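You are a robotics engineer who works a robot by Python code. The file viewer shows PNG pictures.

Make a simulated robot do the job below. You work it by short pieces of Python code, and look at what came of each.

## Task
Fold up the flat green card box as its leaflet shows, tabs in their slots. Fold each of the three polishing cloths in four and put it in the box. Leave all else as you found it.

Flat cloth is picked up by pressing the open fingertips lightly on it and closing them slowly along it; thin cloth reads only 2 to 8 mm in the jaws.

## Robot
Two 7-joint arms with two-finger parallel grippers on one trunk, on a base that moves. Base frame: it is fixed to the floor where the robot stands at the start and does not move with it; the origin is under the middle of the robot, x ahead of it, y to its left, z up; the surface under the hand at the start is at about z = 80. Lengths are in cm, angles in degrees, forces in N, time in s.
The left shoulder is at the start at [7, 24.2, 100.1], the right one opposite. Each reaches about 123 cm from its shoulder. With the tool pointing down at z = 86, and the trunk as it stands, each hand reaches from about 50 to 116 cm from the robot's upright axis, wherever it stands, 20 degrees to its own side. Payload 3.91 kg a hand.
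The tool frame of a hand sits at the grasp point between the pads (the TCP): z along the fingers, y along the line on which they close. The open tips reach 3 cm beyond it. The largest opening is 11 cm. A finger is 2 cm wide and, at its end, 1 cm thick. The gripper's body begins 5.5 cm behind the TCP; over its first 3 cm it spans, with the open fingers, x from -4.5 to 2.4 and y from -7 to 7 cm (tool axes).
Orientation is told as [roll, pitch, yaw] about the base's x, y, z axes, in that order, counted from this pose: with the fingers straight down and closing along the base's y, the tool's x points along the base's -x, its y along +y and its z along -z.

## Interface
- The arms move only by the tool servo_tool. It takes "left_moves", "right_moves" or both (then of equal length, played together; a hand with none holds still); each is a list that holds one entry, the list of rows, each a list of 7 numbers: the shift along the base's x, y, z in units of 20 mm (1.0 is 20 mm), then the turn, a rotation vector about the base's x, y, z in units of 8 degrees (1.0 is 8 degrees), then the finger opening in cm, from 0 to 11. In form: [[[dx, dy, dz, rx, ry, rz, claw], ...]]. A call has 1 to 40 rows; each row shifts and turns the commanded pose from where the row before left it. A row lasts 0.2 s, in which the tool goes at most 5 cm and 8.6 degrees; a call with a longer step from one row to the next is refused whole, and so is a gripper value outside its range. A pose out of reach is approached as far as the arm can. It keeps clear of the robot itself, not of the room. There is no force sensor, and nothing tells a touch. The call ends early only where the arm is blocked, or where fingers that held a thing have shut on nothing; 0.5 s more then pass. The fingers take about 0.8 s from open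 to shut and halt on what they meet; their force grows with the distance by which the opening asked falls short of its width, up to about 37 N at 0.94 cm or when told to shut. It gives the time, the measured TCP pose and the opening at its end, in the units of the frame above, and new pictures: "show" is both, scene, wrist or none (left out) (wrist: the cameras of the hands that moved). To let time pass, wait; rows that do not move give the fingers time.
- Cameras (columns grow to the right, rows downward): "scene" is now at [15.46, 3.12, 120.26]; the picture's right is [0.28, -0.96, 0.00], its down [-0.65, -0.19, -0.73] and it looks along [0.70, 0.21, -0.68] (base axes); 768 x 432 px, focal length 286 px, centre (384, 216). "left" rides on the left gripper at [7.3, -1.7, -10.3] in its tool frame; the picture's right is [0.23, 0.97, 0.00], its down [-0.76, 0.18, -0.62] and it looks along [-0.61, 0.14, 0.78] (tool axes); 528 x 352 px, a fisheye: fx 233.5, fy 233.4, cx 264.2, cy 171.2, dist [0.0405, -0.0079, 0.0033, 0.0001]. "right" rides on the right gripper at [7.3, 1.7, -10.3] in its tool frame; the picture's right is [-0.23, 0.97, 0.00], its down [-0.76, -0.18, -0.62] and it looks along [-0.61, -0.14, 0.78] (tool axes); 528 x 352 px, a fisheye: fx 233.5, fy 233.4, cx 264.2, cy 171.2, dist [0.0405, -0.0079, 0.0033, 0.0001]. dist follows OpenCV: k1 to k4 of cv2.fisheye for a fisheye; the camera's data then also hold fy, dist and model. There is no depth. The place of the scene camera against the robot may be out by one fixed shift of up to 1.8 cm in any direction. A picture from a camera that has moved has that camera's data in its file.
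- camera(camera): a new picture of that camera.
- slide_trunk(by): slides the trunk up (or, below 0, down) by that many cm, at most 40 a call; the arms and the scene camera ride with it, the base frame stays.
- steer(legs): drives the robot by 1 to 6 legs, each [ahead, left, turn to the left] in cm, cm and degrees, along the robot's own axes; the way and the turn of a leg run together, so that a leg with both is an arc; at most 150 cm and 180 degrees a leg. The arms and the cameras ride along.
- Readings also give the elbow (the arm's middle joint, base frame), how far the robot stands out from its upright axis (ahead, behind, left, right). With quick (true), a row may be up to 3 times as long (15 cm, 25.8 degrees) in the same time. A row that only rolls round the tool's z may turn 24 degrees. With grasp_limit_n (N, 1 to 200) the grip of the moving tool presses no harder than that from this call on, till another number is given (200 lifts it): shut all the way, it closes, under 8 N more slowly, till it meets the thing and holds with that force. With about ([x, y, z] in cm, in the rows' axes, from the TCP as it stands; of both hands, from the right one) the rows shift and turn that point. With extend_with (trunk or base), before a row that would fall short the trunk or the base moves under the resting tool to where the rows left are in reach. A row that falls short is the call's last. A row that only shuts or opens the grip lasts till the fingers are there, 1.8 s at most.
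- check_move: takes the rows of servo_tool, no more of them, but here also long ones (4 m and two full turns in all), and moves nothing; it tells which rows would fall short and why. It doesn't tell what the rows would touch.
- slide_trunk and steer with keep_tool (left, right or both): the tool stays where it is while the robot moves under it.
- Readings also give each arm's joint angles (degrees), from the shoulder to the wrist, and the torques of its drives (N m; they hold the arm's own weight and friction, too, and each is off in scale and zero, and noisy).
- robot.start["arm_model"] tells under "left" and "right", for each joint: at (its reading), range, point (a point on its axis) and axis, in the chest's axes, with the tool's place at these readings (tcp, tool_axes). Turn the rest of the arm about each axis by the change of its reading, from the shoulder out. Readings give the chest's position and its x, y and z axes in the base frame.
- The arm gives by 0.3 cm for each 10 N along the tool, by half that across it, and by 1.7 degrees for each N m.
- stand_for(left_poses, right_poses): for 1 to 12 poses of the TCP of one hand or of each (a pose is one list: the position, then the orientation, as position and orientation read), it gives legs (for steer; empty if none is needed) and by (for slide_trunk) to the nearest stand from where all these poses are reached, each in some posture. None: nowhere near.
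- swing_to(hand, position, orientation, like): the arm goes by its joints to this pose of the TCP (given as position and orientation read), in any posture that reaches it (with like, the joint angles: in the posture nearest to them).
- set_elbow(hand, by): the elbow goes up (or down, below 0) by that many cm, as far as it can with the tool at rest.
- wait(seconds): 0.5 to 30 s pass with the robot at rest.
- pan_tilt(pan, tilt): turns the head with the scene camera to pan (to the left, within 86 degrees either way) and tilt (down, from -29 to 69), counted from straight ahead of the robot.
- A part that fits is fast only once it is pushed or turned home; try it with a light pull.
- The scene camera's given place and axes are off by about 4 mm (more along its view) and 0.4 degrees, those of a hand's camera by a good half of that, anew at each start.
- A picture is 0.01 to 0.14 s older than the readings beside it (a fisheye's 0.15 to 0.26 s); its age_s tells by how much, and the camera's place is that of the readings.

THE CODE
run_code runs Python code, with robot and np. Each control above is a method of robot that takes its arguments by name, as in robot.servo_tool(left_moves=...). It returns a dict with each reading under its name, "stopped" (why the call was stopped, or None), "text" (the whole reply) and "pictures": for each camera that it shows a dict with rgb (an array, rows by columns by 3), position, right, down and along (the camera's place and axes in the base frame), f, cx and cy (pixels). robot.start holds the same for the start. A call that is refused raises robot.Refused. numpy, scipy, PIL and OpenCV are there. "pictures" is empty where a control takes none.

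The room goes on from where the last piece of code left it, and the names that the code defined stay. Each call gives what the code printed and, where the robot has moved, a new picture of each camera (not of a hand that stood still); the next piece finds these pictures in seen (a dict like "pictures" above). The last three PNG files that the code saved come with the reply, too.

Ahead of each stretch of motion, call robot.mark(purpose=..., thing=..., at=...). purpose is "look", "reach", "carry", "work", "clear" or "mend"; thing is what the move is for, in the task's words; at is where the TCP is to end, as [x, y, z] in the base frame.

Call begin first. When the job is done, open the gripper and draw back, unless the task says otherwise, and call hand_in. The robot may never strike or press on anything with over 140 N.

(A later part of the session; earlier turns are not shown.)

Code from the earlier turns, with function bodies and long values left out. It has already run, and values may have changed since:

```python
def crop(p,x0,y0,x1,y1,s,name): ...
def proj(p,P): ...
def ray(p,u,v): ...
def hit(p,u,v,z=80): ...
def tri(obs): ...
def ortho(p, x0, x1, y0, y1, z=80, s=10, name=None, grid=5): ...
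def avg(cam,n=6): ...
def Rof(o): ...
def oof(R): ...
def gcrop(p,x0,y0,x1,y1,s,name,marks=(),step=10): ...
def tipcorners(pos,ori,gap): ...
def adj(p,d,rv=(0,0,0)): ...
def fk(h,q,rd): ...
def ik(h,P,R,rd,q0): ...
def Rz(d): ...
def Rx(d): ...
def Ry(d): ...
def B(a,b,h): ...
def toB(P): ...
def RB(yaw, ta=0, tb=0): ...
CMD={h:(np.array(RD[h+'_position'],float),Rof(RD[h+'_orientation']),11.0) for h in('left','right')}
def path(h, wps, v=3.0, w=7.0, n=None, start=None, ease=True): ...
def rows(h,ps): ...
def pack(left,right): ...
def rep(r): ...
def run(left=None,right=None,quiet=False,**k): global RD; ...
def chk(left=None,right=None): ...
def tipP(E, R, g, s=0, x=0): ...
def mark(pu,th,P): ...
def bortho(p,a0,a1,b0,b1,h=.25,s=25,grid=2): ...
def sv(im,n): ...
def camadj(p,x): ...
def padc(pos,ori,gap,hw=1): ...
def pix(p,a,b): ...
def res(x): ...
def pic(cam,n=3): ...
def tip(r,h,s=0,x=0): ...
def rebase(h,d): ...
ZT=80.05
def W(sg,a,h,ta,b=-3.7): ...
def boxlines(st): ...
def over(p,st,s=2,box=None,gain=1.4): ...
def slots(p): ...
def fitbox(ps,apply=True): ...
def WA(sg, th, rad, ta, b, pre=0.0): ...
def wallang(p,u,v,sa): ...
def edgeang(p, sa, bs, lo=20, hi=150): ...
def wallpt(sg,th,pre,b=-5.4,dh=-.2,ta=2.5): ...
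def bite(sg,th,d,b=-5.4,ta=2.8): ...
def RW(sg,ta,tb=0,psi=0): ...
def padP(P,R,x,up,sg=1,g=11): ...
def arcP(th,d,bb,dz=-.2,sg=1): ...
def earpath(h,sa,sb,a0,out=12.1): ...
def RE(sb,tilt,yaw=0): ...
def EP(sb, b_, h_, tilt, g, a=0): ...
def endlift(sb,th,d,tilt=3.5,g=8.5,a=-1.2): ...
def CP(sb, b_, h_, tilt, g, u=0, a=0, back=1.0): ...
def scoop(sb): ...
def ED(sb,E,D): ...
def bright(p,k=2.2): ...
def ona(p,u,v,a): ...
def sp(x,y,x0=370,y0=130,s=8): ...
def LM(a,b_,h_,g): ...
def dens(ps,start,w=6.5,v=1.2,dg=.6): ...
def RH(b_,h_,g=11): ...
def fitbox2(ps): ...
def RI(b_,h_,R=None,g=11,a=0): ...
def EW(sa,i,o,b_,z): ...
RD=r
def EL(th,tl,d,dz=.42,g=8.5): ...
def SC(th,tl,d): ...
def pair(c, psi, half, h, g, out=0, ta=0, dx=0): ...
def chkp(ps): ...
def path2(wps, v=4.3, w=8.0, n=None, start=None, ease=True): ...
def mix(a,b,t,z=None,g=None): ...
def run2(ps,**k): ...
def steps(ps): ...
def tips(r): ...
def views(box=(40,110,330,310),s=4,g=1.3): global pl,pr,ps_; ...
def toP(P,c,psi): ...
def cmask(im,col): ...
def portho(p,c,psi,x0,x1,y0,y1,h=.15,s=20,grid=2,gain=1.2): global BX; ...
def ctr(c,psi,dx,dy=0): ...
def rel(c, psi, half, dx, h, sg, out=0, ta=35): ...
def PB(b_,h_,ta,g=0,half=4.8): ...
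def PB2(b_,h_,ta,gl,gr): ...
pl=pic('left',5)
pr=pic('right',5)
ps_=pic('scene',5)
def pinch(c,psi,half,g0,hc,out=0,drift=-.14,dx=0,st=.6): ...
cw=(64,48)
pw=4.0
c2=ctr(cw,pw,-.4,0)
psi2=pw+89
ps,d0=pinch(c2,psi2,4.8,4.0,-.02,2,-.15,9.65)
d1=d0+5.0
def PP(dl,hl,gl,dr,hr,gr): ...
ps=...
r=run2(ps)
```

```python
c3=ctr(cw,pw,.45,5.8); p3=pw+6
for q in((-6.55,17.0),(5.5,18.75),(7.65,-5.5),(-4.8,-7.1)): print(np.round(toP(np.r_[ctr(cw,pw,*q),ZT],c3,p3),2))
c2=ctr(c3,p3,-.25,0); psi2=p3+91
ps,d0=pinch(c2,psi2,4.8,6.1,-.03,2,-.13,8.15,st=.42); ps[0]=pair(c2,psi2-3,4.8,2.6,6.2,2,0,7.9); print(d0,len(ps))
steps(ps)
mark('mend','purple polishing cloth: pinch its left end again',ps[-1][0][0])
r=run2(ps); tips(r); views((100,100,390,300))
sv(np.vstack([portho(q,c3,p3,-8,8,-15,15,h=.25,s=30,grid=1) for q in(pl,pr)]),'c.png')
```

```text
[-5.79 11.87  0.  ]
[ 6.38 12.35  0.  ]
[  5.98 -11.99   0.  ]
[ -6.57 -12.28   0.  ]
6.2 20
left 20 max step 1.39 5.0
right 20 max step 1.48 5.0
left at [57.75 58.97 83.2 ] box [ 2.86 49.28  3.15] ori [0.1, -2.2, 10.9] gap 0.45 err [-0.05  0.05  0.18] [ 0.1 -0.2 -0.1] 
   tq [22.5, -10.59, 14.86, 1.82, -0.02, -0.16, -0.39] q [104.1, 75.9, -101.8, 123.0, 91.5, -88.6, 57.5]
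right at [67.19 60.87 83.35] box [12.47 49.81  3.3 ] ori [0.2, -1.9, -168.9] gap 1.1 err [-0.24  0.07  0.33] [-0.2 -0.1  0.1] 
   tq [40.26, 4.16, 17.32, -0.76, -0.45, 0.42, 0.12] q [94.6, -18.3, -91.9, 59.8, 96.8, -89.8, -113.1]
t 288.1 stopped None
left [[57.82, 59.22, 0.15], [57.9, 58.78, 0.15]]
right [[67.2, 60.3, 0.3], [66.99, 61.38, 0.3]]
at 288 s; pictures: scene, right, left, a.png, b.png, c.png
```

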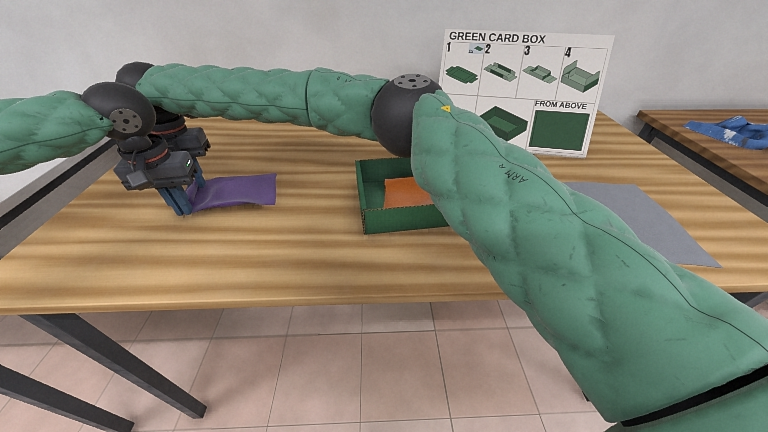

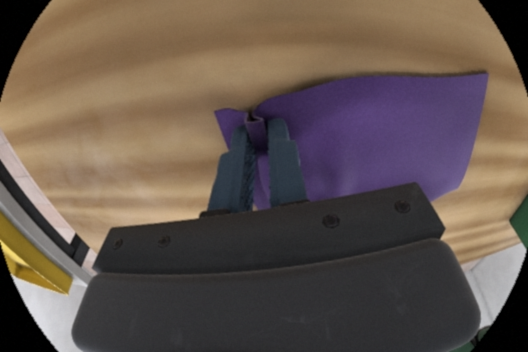

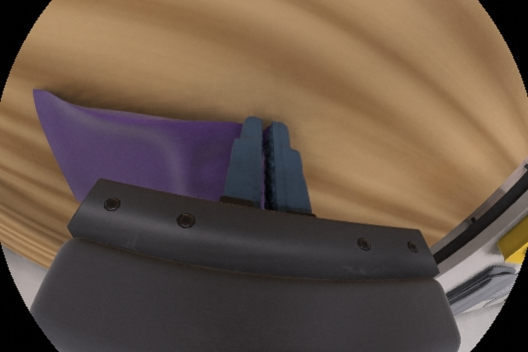

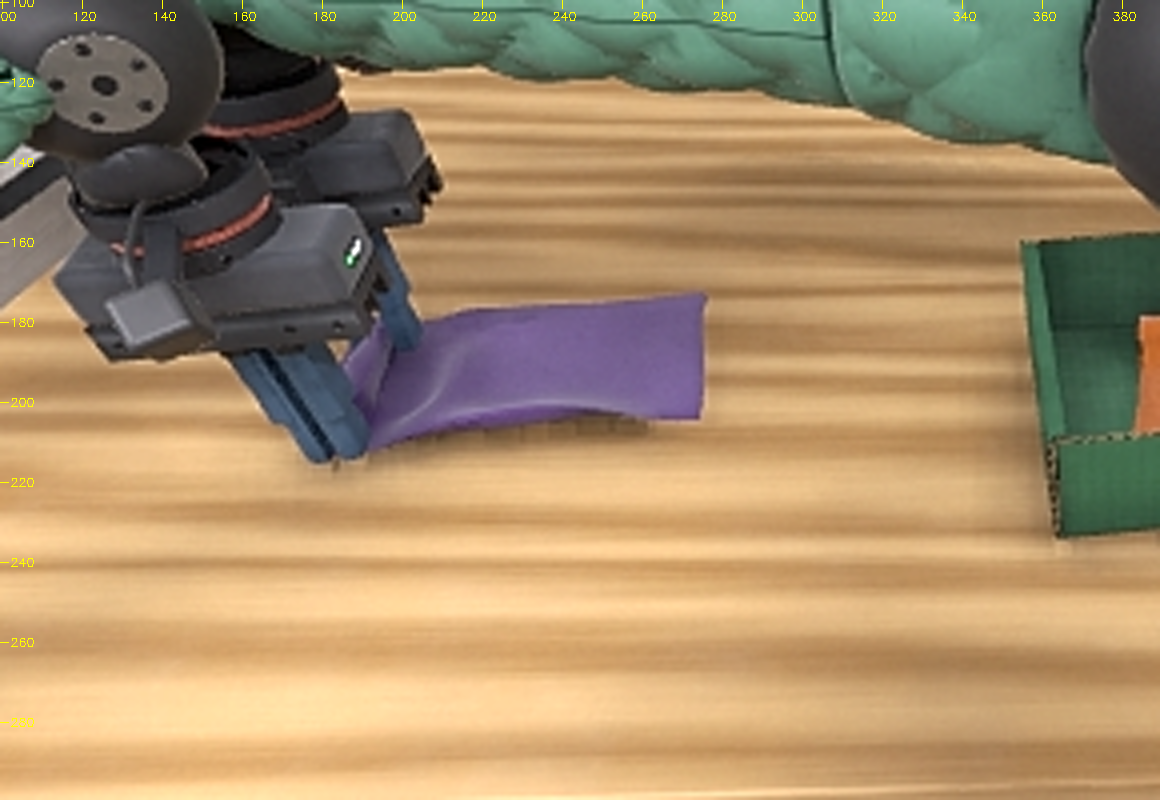

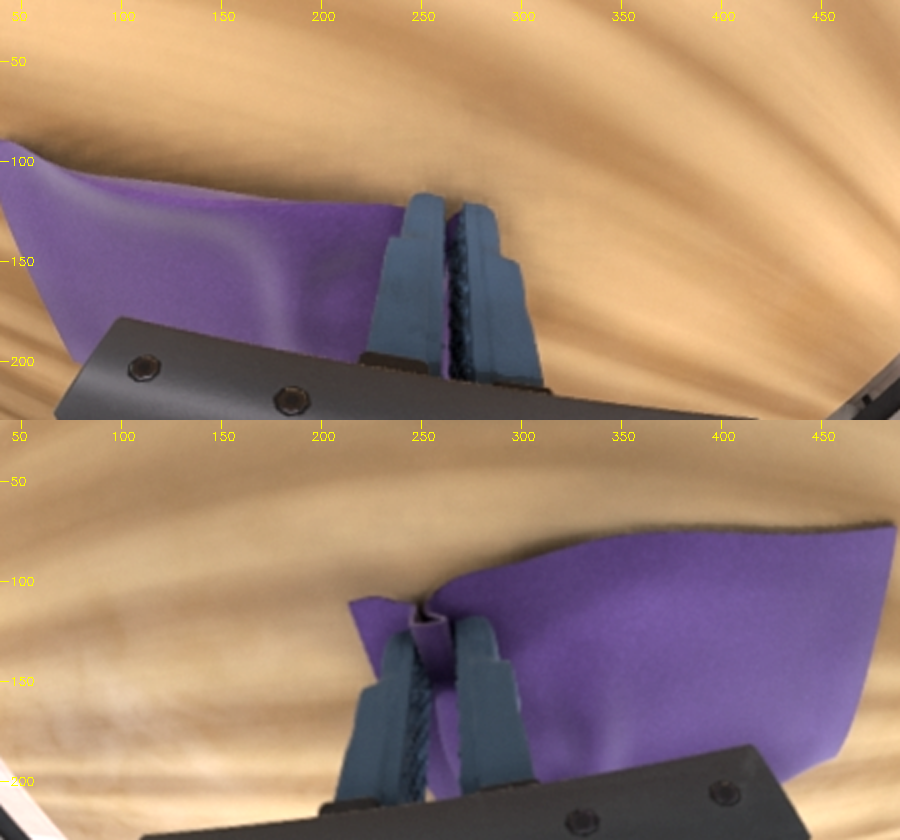

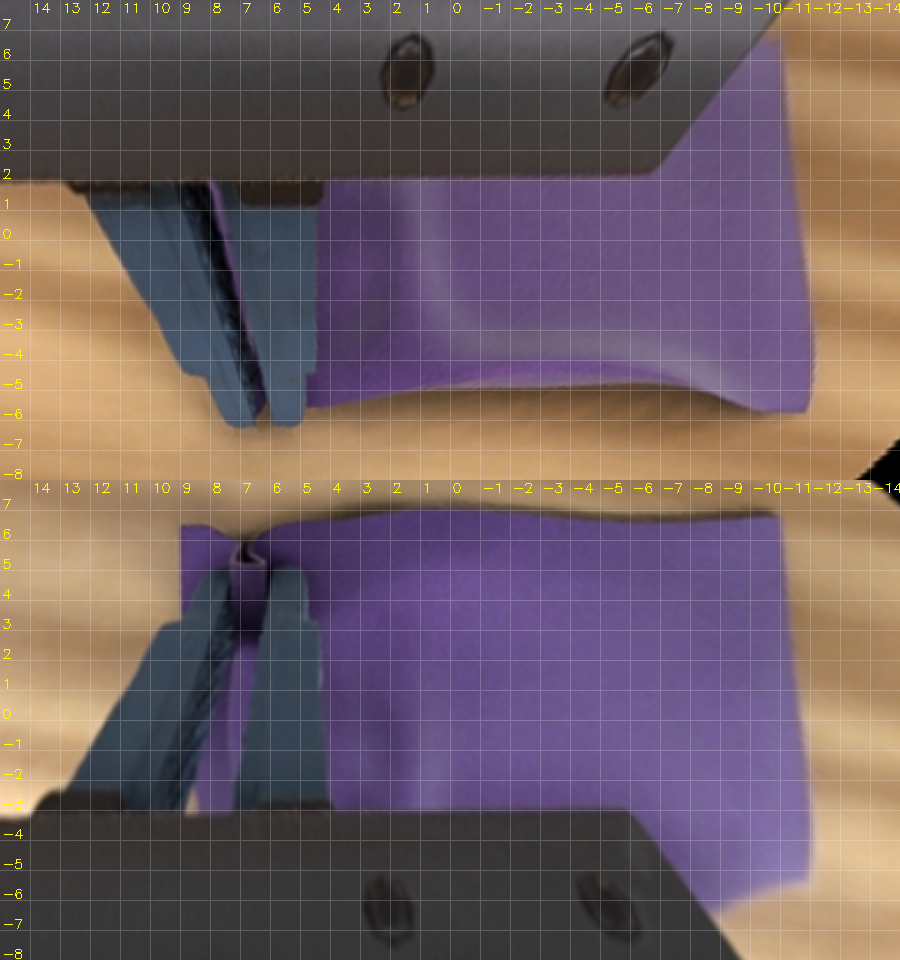

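```python
KP=[(5.7,2.3,0),(4.0,5.2,6),(1.6,6.8,16),(-.8,6.0,28),(-2.6,4.2,38)]
ps=path2([pair(c2,psi2,4.8,h_,0,2,t_,d_) for d_,h_,t_ in KP],v=1.6,w=6); ps+=[ps[-1]]
steps(ps); chkp(ps)
mark('work','purple polishing cloth: fold it in half again',ps[-1][0][0])
r=run2(ps); tips(r); views((100,100,390,300))
sv(np.vstack([portho(q,c3,p3,-8,8,-15,15,h=.25,s=30,grid=1) for q in(pl,pr)]),'c.png')
```

```text
left 13 max step 1.54 5.46
right 13 max step 1.54 5.46
every row is in reach
left at [59.76 48.46 86.66] box [ 3.35 38.59  6.61] ori [37.9, -1.4, 9.8] gap 0.45 err [-0.07 -0.01  0.05] [-0.1  0.2  0. ] 
   tq [37.12, -11.84, 15.81, -1.52, -0.66, -0.99, -0.44] q [118.9, 48.4, -121.7, 121.2, 90.8, -109.2, 76.0]
right at [69.22 50.39 86.61] box [12.99 39.14  6.56] ori [-37.8, -1.6, -167.6] gap 1.1 err [-0.24  0.04 -0.  ] [-0.2 -0.   0.2] 
   tq [46.31, -1.06, 23.79, 1.91, -0.11, 1.06, -0.12] q [83.2, 4.3, -78.2, 83.2, 99.0, -66.3, -116.6]
t 291.2 stopped None
left [[59.47, 50.46, 4.38], [59.54, 50.11, 4.11]]
right [[68.84, 51.75, 3.85], [68.68, 52.6, 4.53]]
at 291 s; pictures: scene, right, left, a.png, b.png, c.png
```

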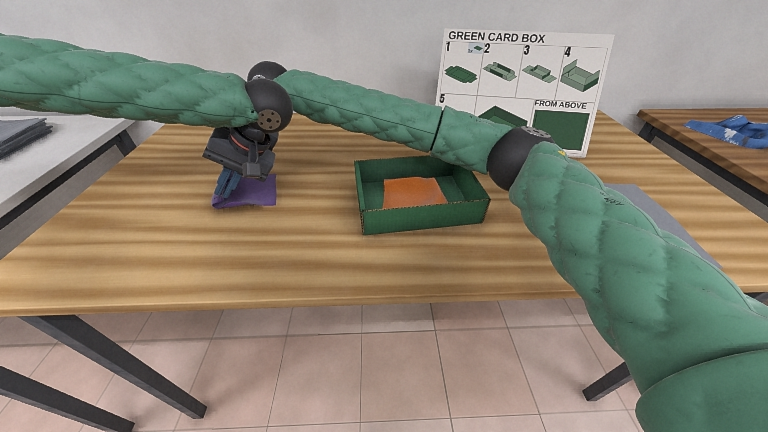

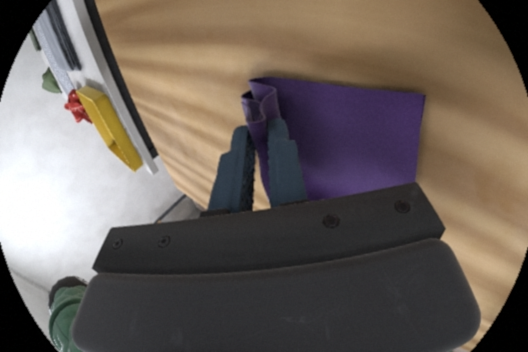

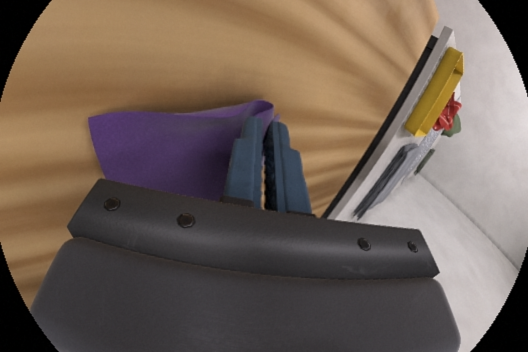

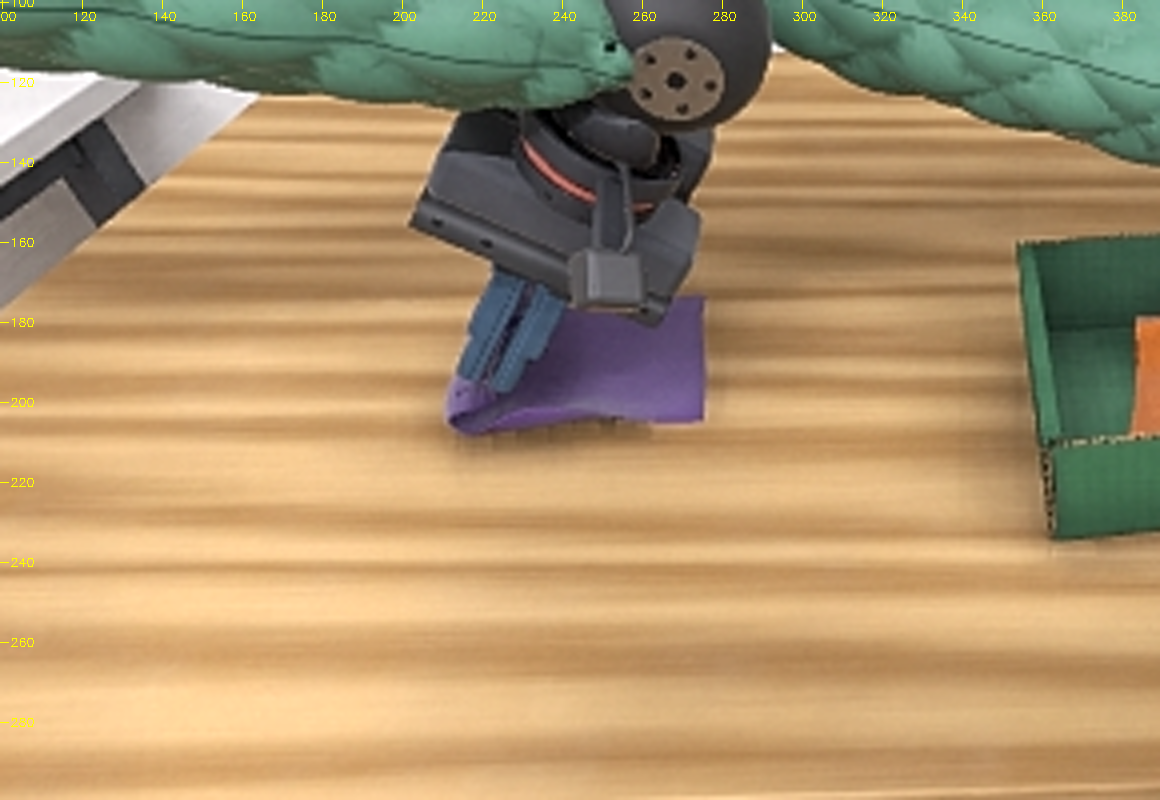

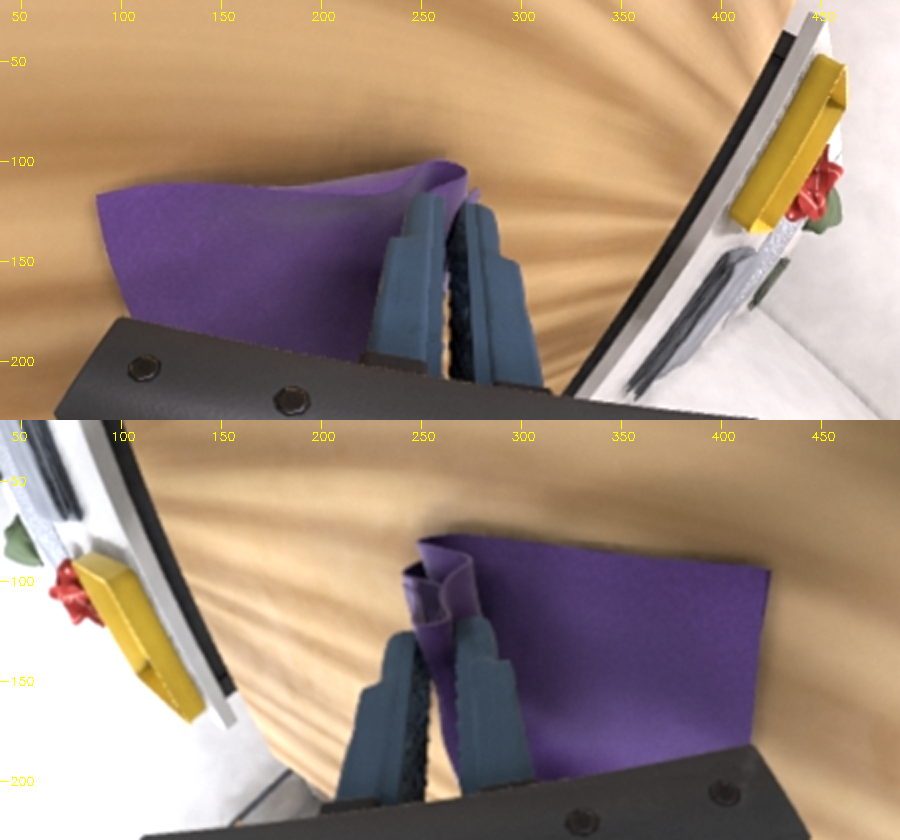

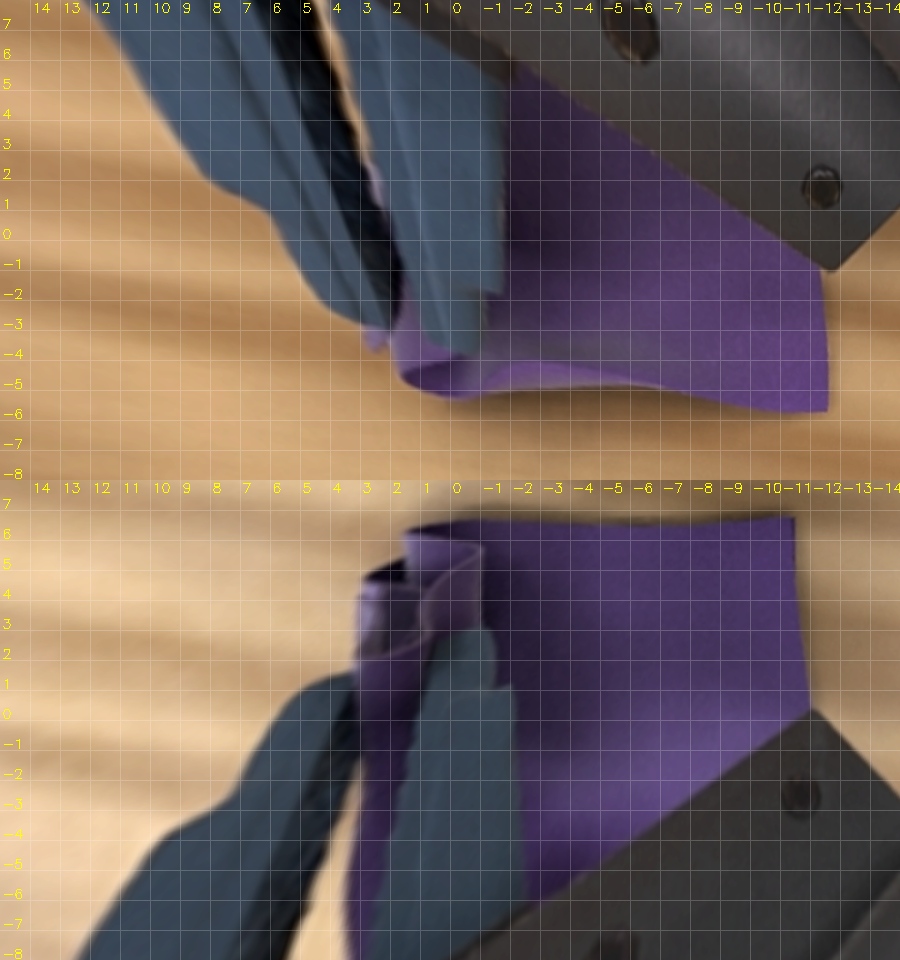

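```python
for nm,ob in(('near free',[(pl,88,117),(ps_,275.5,204.5)]),('far free',[(pr,424,94),(ps_,275.5,173.5)]),('near fold',[(pl,272,107),(ps_,210.7,203.5)])):
    X,e=tri(ob); print(nm,np.round(toP(X,c3,p3),2),e)
print('far fold',[np.round(toP(hit(pr,249,79,ZT+h_),c3,p3),2) for h_ in(.5,1,1.5,2)])
for h in('left','right'):
    R=Rof(RD[h+'_orientation']); print(h,np.round(toP(np.array(RD[h+'_position'])+R@[0,0,3],c3,p3),2))
gcrop(bright(pr,1.8),215,60,325,160,9,'a.png'); gcrop(bright(pl,1.8),200,80,310,160,9,'b.png'); gcrop(bright(ps_,1.5),200,165,285,220,12,'c.png',step=5)
```

```text
near free [ -5.39 -12.68  -0.2 ] [array([-1.5,  1.9]), array([-0.5,  0.4])]
far free [  6.75 -11.54   0.1 ] [array([ 2.1, -0.1]), array([-0.5,  0.1])]
near fold [-5.48 -0.22  1.98] [array([0.2, 0.4]), array([0.1, 0.2])]
far fold [array([6.5 , 1.11, 0.5 ]), array([6.72, 0.61, 1.  ]), array([6.94, 0.11, 1.5 ]), array([ 7.17, -0.39,  2.  ])]
left [-5.09 -2.69  4.24]
right [ 4.36 -2.44  4.19]
at 291 s; pictures: a.png, b.png, c.png
```

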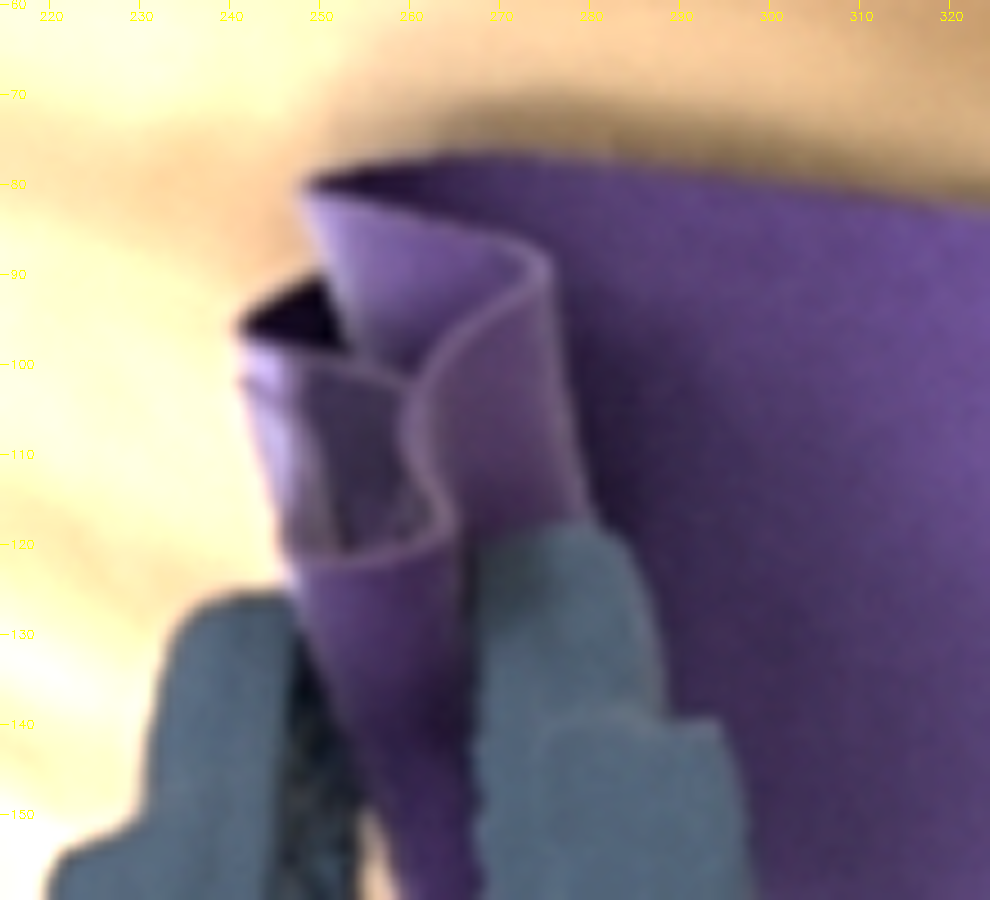

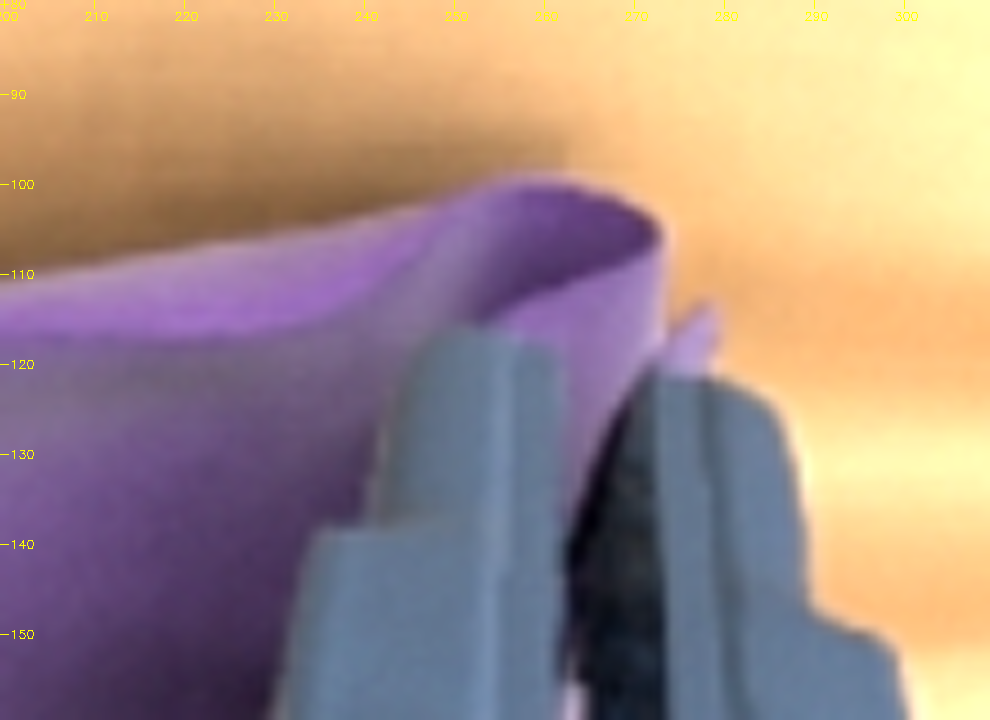

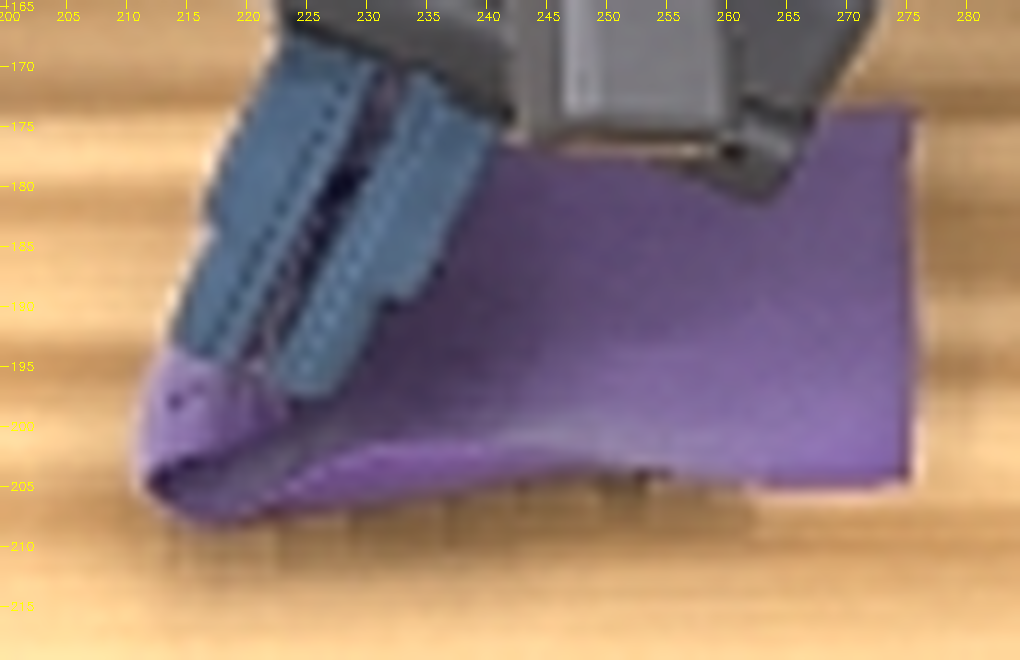

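```python
def PT(dl,dr,h_,t_,gl,gr): return [pair(c2,psi2,4.8,h_,gl,2,t_,dl)[0],pair(c2,psi2,4.8,h_,gr,2,t_,dr)[1]]
ps=[PT(-3.5,-3.0,3.4,42,0,0),PT(-4.4,-3.5,2.6,45,0,0),PT(-4.9,-3.8,2.1,46,0,0),PT(-5.0,-3.9,2.25,46,1.7,2.2),PT(-5.2,-4.1,2.6,46,2.6,3.0),PT(-5.9,-4.8,3.3,45,3.2,3.4),PT(-7.1,-6.2,4.7,42,3.5,3.5),PT(-8,-7.4,6.6,36,3.5,3.5),PT(-8.3,-8,8.2,29,3.5,3.5),PT(-8.3,-8.3,8.8,22,3.5,3.5),PT(-8.3,-8.3,8.8,22,3.5,3.5)]
steps(ps); chkp(ps)
mark('work','purple polishing cloth: set its end down',ps[-1][0][0])
r=run2(ps); tips(r); views((100,100,390,300))
sv(np.vstack([portho(q,c3,p3,-8,8,-15,15,h=.5,s=30,grid=1) for q in(pl,pr)]),'c.png')
```

```text
left 11 max step 2.2 7.0
right 11 max step 2.31 7.0
every row is in reach
t: 292.3
left_position: [60.11, 46.48, 84.71]
left_orientation: [44.9, -1.4, 9.6]
left_finger_gap: 1.75
left_joint angles: [119.6, 41.5, -127.2, 119.6, 91.6, -109.6, 79.1]
left_joint torques: [39.09, -12.04, 14.88, -2.91, -0.44, -1.06, -0.43]
left_elbow: [40.9, 74.0, 118.7]
right_position: [69.63, 49.2, 85.58]
right_orientation: [-44.3, -0.7, -167.5]
right_finger_gap: 2.2
right_joint angles: [79.4, 6.6, -75.9, 84.9, 99.2, -62.1, -119.9]
right_joint torques: [50.9, -1.29, 25.75, 4.65, -0.09, 1.4, -0.15]
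right_elbow: [56.3, -10.8, 90.6]
left joints allow a turn about the tool's z of: [160.0, -90.0]
right joints allow a turn about the tool's z of: [140.0, -50.0]
trunk travel left (down, up): [-44.4, 49.6]
robot x, y, heading: [-3.74, 15.89, -0.1]
stands out: [86.0, 27.0, 68.0, 35.0]
chest position: [-3.27, 16.48, 99.58]
chest axes: [[1.0, 0.0002, -0.008], [-0.0002, 1.0, -0.0038], [0.008, 0.0038, 1.0]]
head pan, tilt: [0.0, 42.0]
stopped in row 4 (right hand): the arm was blocked; the commanded pose is now the measured one
left at [60.11 46.48 84.71] box [ 3.41 36.58  4.66] ori [44.9, -1.4, 9.6] gap 1.75 err [-0.67  2.89 -6.92] [22.5  4.4  0. ] 
   tq [39.09, -12.04, 14.88, -2.91, -0.44, -1.06, -0.43] q [119.6, 41.5, -127.2, 119.6, 91.6, -109.6, 79.1]
right at [69.63 49.2  85.58] box [13.22 37.91  5.53] ori [-44.3, -0.7, -167.5] gap 2.2 err [-0.78  3.74 -6.05] [22.   3.6  0.2] 
   tq [50.9, -1.29, 25.75, 4.65, -0.09, 1.4, -0.15] q [79.4, 6.6, -75.9, 84.9, 99.2, -62.1, -119.9]
t 292.3 stopped stopped in row 4 (right hand): the arm was blocked; the commanded pose is now the measured one
left [[59.69, 49.19, 3.15], [59.93, 47.97, 1.92]]
right [[69.31, 50.47, 2.61], [68.99, 52.01, 4.15]]
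at 293 s; pictures: scene, right, left, a.png, b.png, c.png
```

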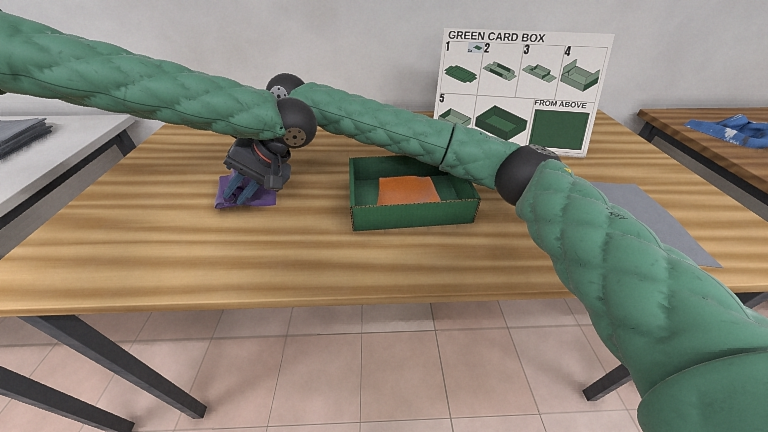

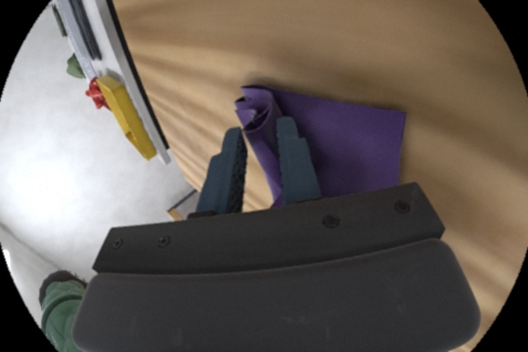

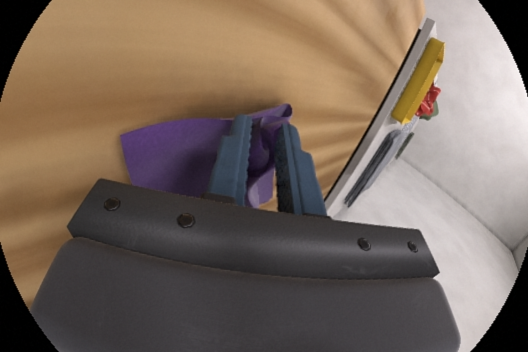

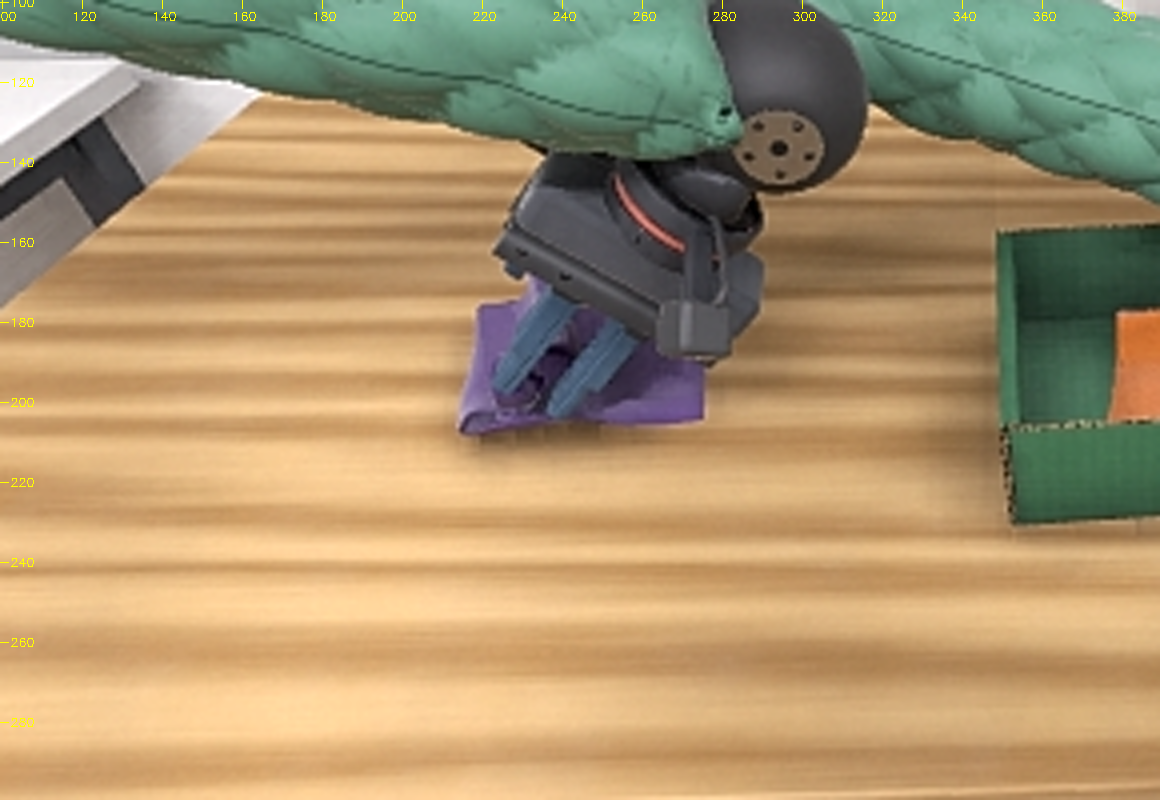

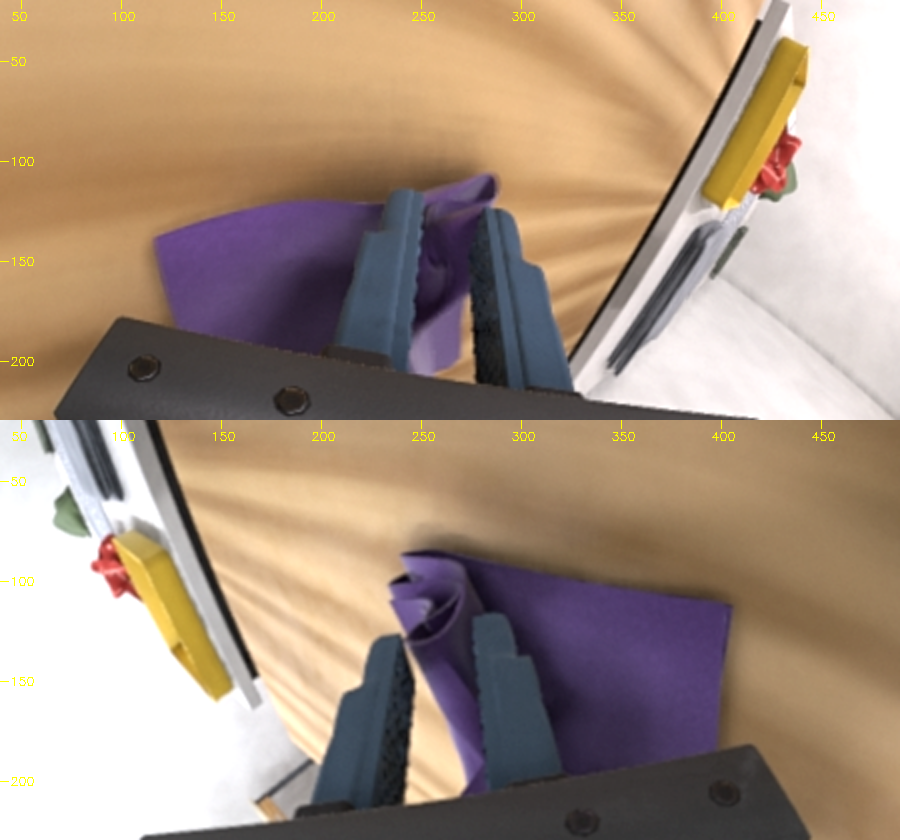

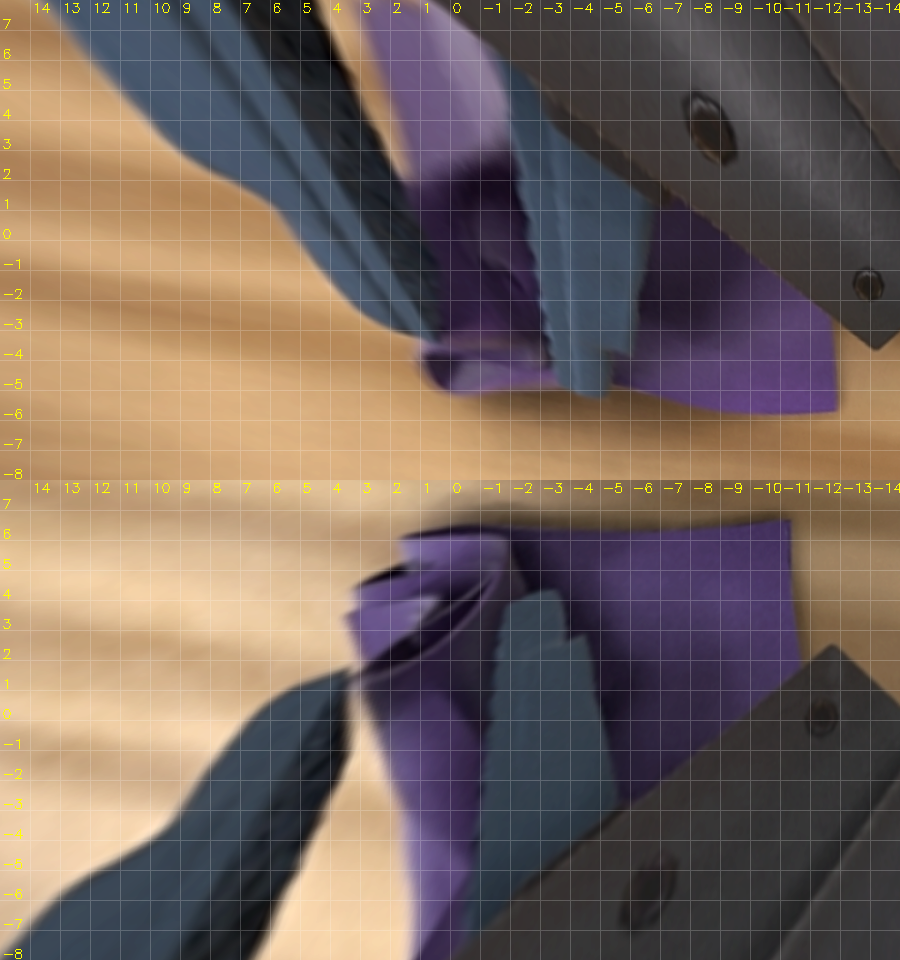

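```python
def sync(r):
    for h in('left','right'): CMD[h]=(np.array(r[h+'_position'],float),Rof(r[h+'_orientation']),CMD[h][2])
CMD['left']=(CMD['left'][0],CMD['left'][1],1.75); CMD['right']=(CMD['right'][0],CMD['right'][1],2.2)
sync(RD)
mark('mend','lift the right forearm off the box',CMD['right'][0])
r=robot.set_elbow(hand='right',by=18); RD=r; print(r['text'][-400:]); rep(r); print(r['right_elbow'],r['left_elbow'])
views((180,100,520,280),4)
```

```text
0.0, -41.4, -131.5]
right_joint torques: [46.94, 3.35, 23.63, -3.27, -0.1, 1.02, 0.11]
right_elbow: [56.4, -10.8, 108.9]
trunk travel left (down, up): [-44.4, 49.6]
robot x, y, heading: [-3.71, 15.89, -0.1]
stands out: [86.0, 27.0, 68.0, 35.0]
chest position: [-2.98, 16.39, 99.74]
chest axes: [[0.9999, 0.0008, -0.0106], [-0.0008, 1.0, -0.0029], [0.0106, 0.0029, 0.9999]]
head pan, tilt: [0.0, 42.0]
left at [60.16 46.47 84.83] box [ 3.46 36.56  4.78] ori [45.0, -1.4, 9.6] gap 1.75 err [ 0.05 -0.01  0.12] [0.1 0.  0. ] 
   tq [40.25, -10.35, 15.47, -1.74, -0.53, -1.11, -0.34] q [119.7, 41.8, -127.0, 120.0, 91.5, -109.7, 79.3]
right at [69.69 49.21 85.67] box [13.28 37.91  5.62] ori [-44.4, -0.8, -167.4] gap 2.2 err [0.06 0.01 0.09] [0.1 0.1 0.1] 
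   tq [46.94, 3.35, 23.63, -3.27, -0.1, 1.02, 0.11] q [100.6, 6.7, -103.4, 85.1, 130.0, -41.4, -131.5]
t 294.5 stopped None
[56.4, -10.8, 108.9] [40.8, 74.2, 118.8]
at 294 s; pictures: scene, a.png, b.png
```

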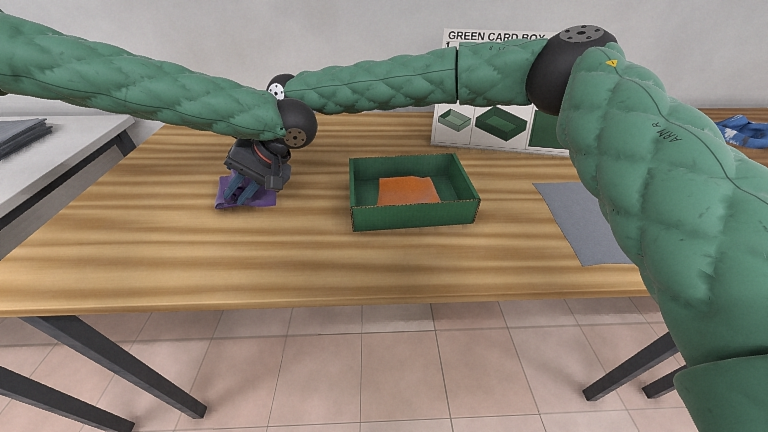

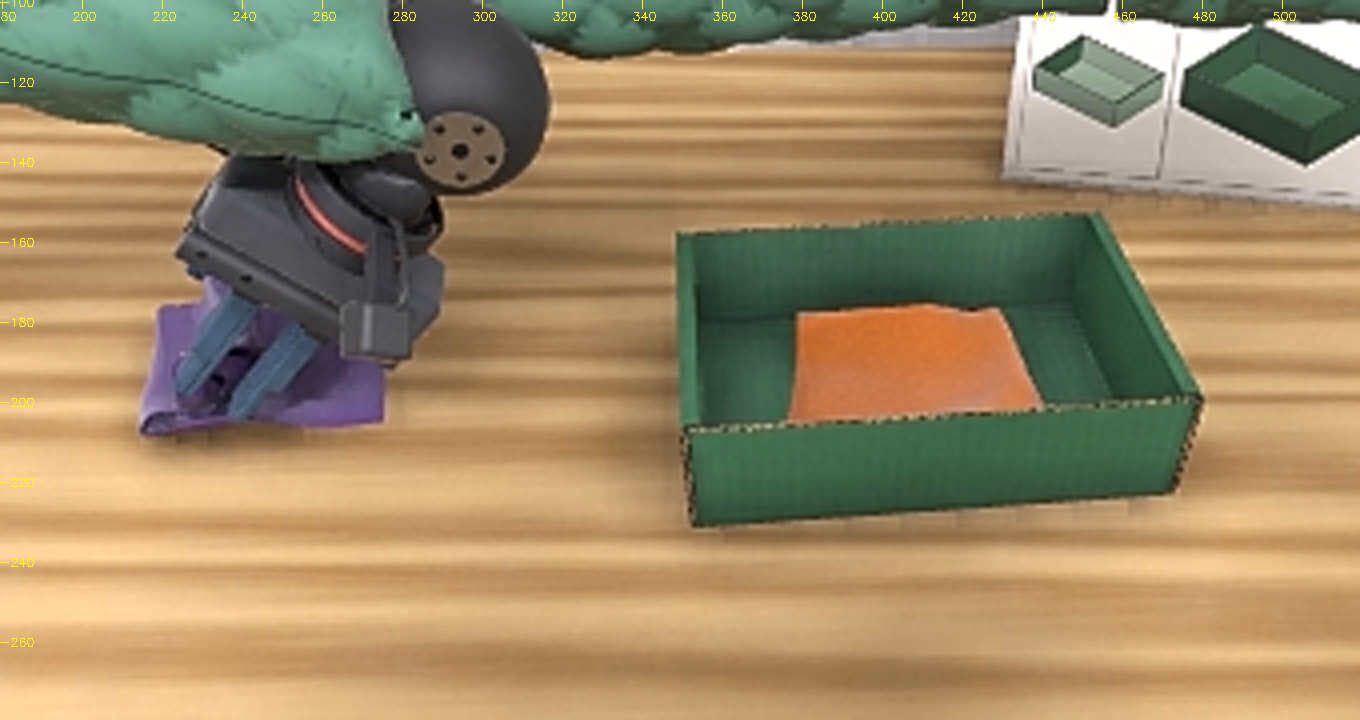

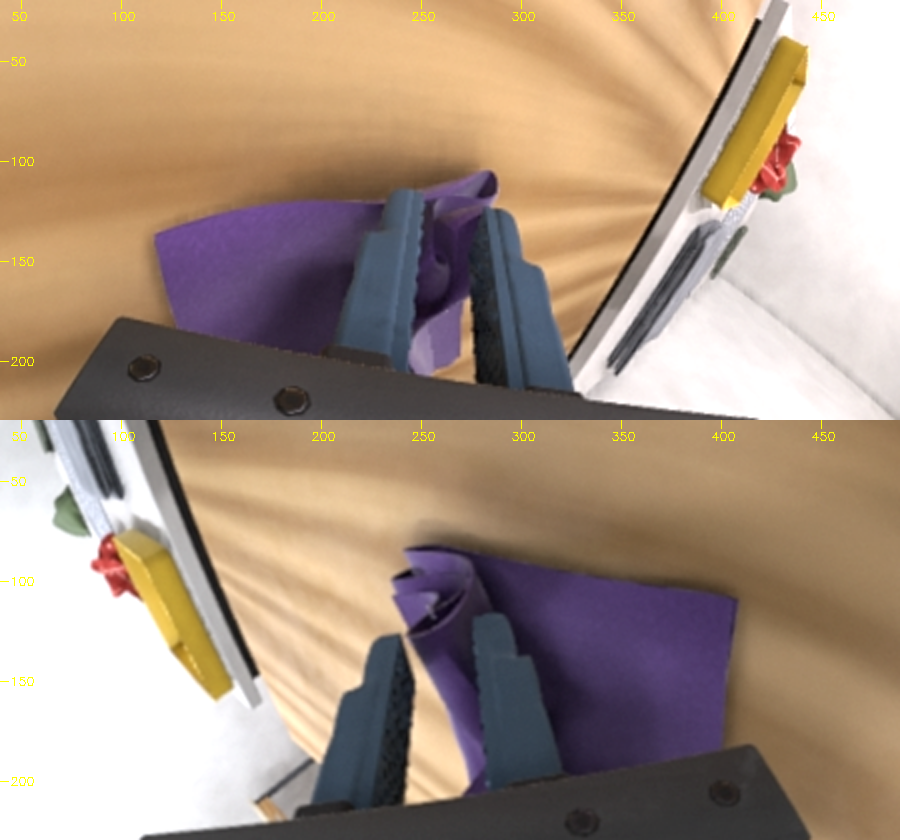

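```python
pl=pic('left',8); pr=pic('right',8); ps_=pic('scene',10)
gcrop(bright(pr,2.0),215,60,325,210,7,'a.png'); gcrop(bright(pl,2.0),200,80,320,215,7,'b.png'); gcrop(bright(ps_,1.7),200,160,285,220,12,'c.png',step=5)
```

```text
at 294 s; pictures: a.png, b.png, c.png
```

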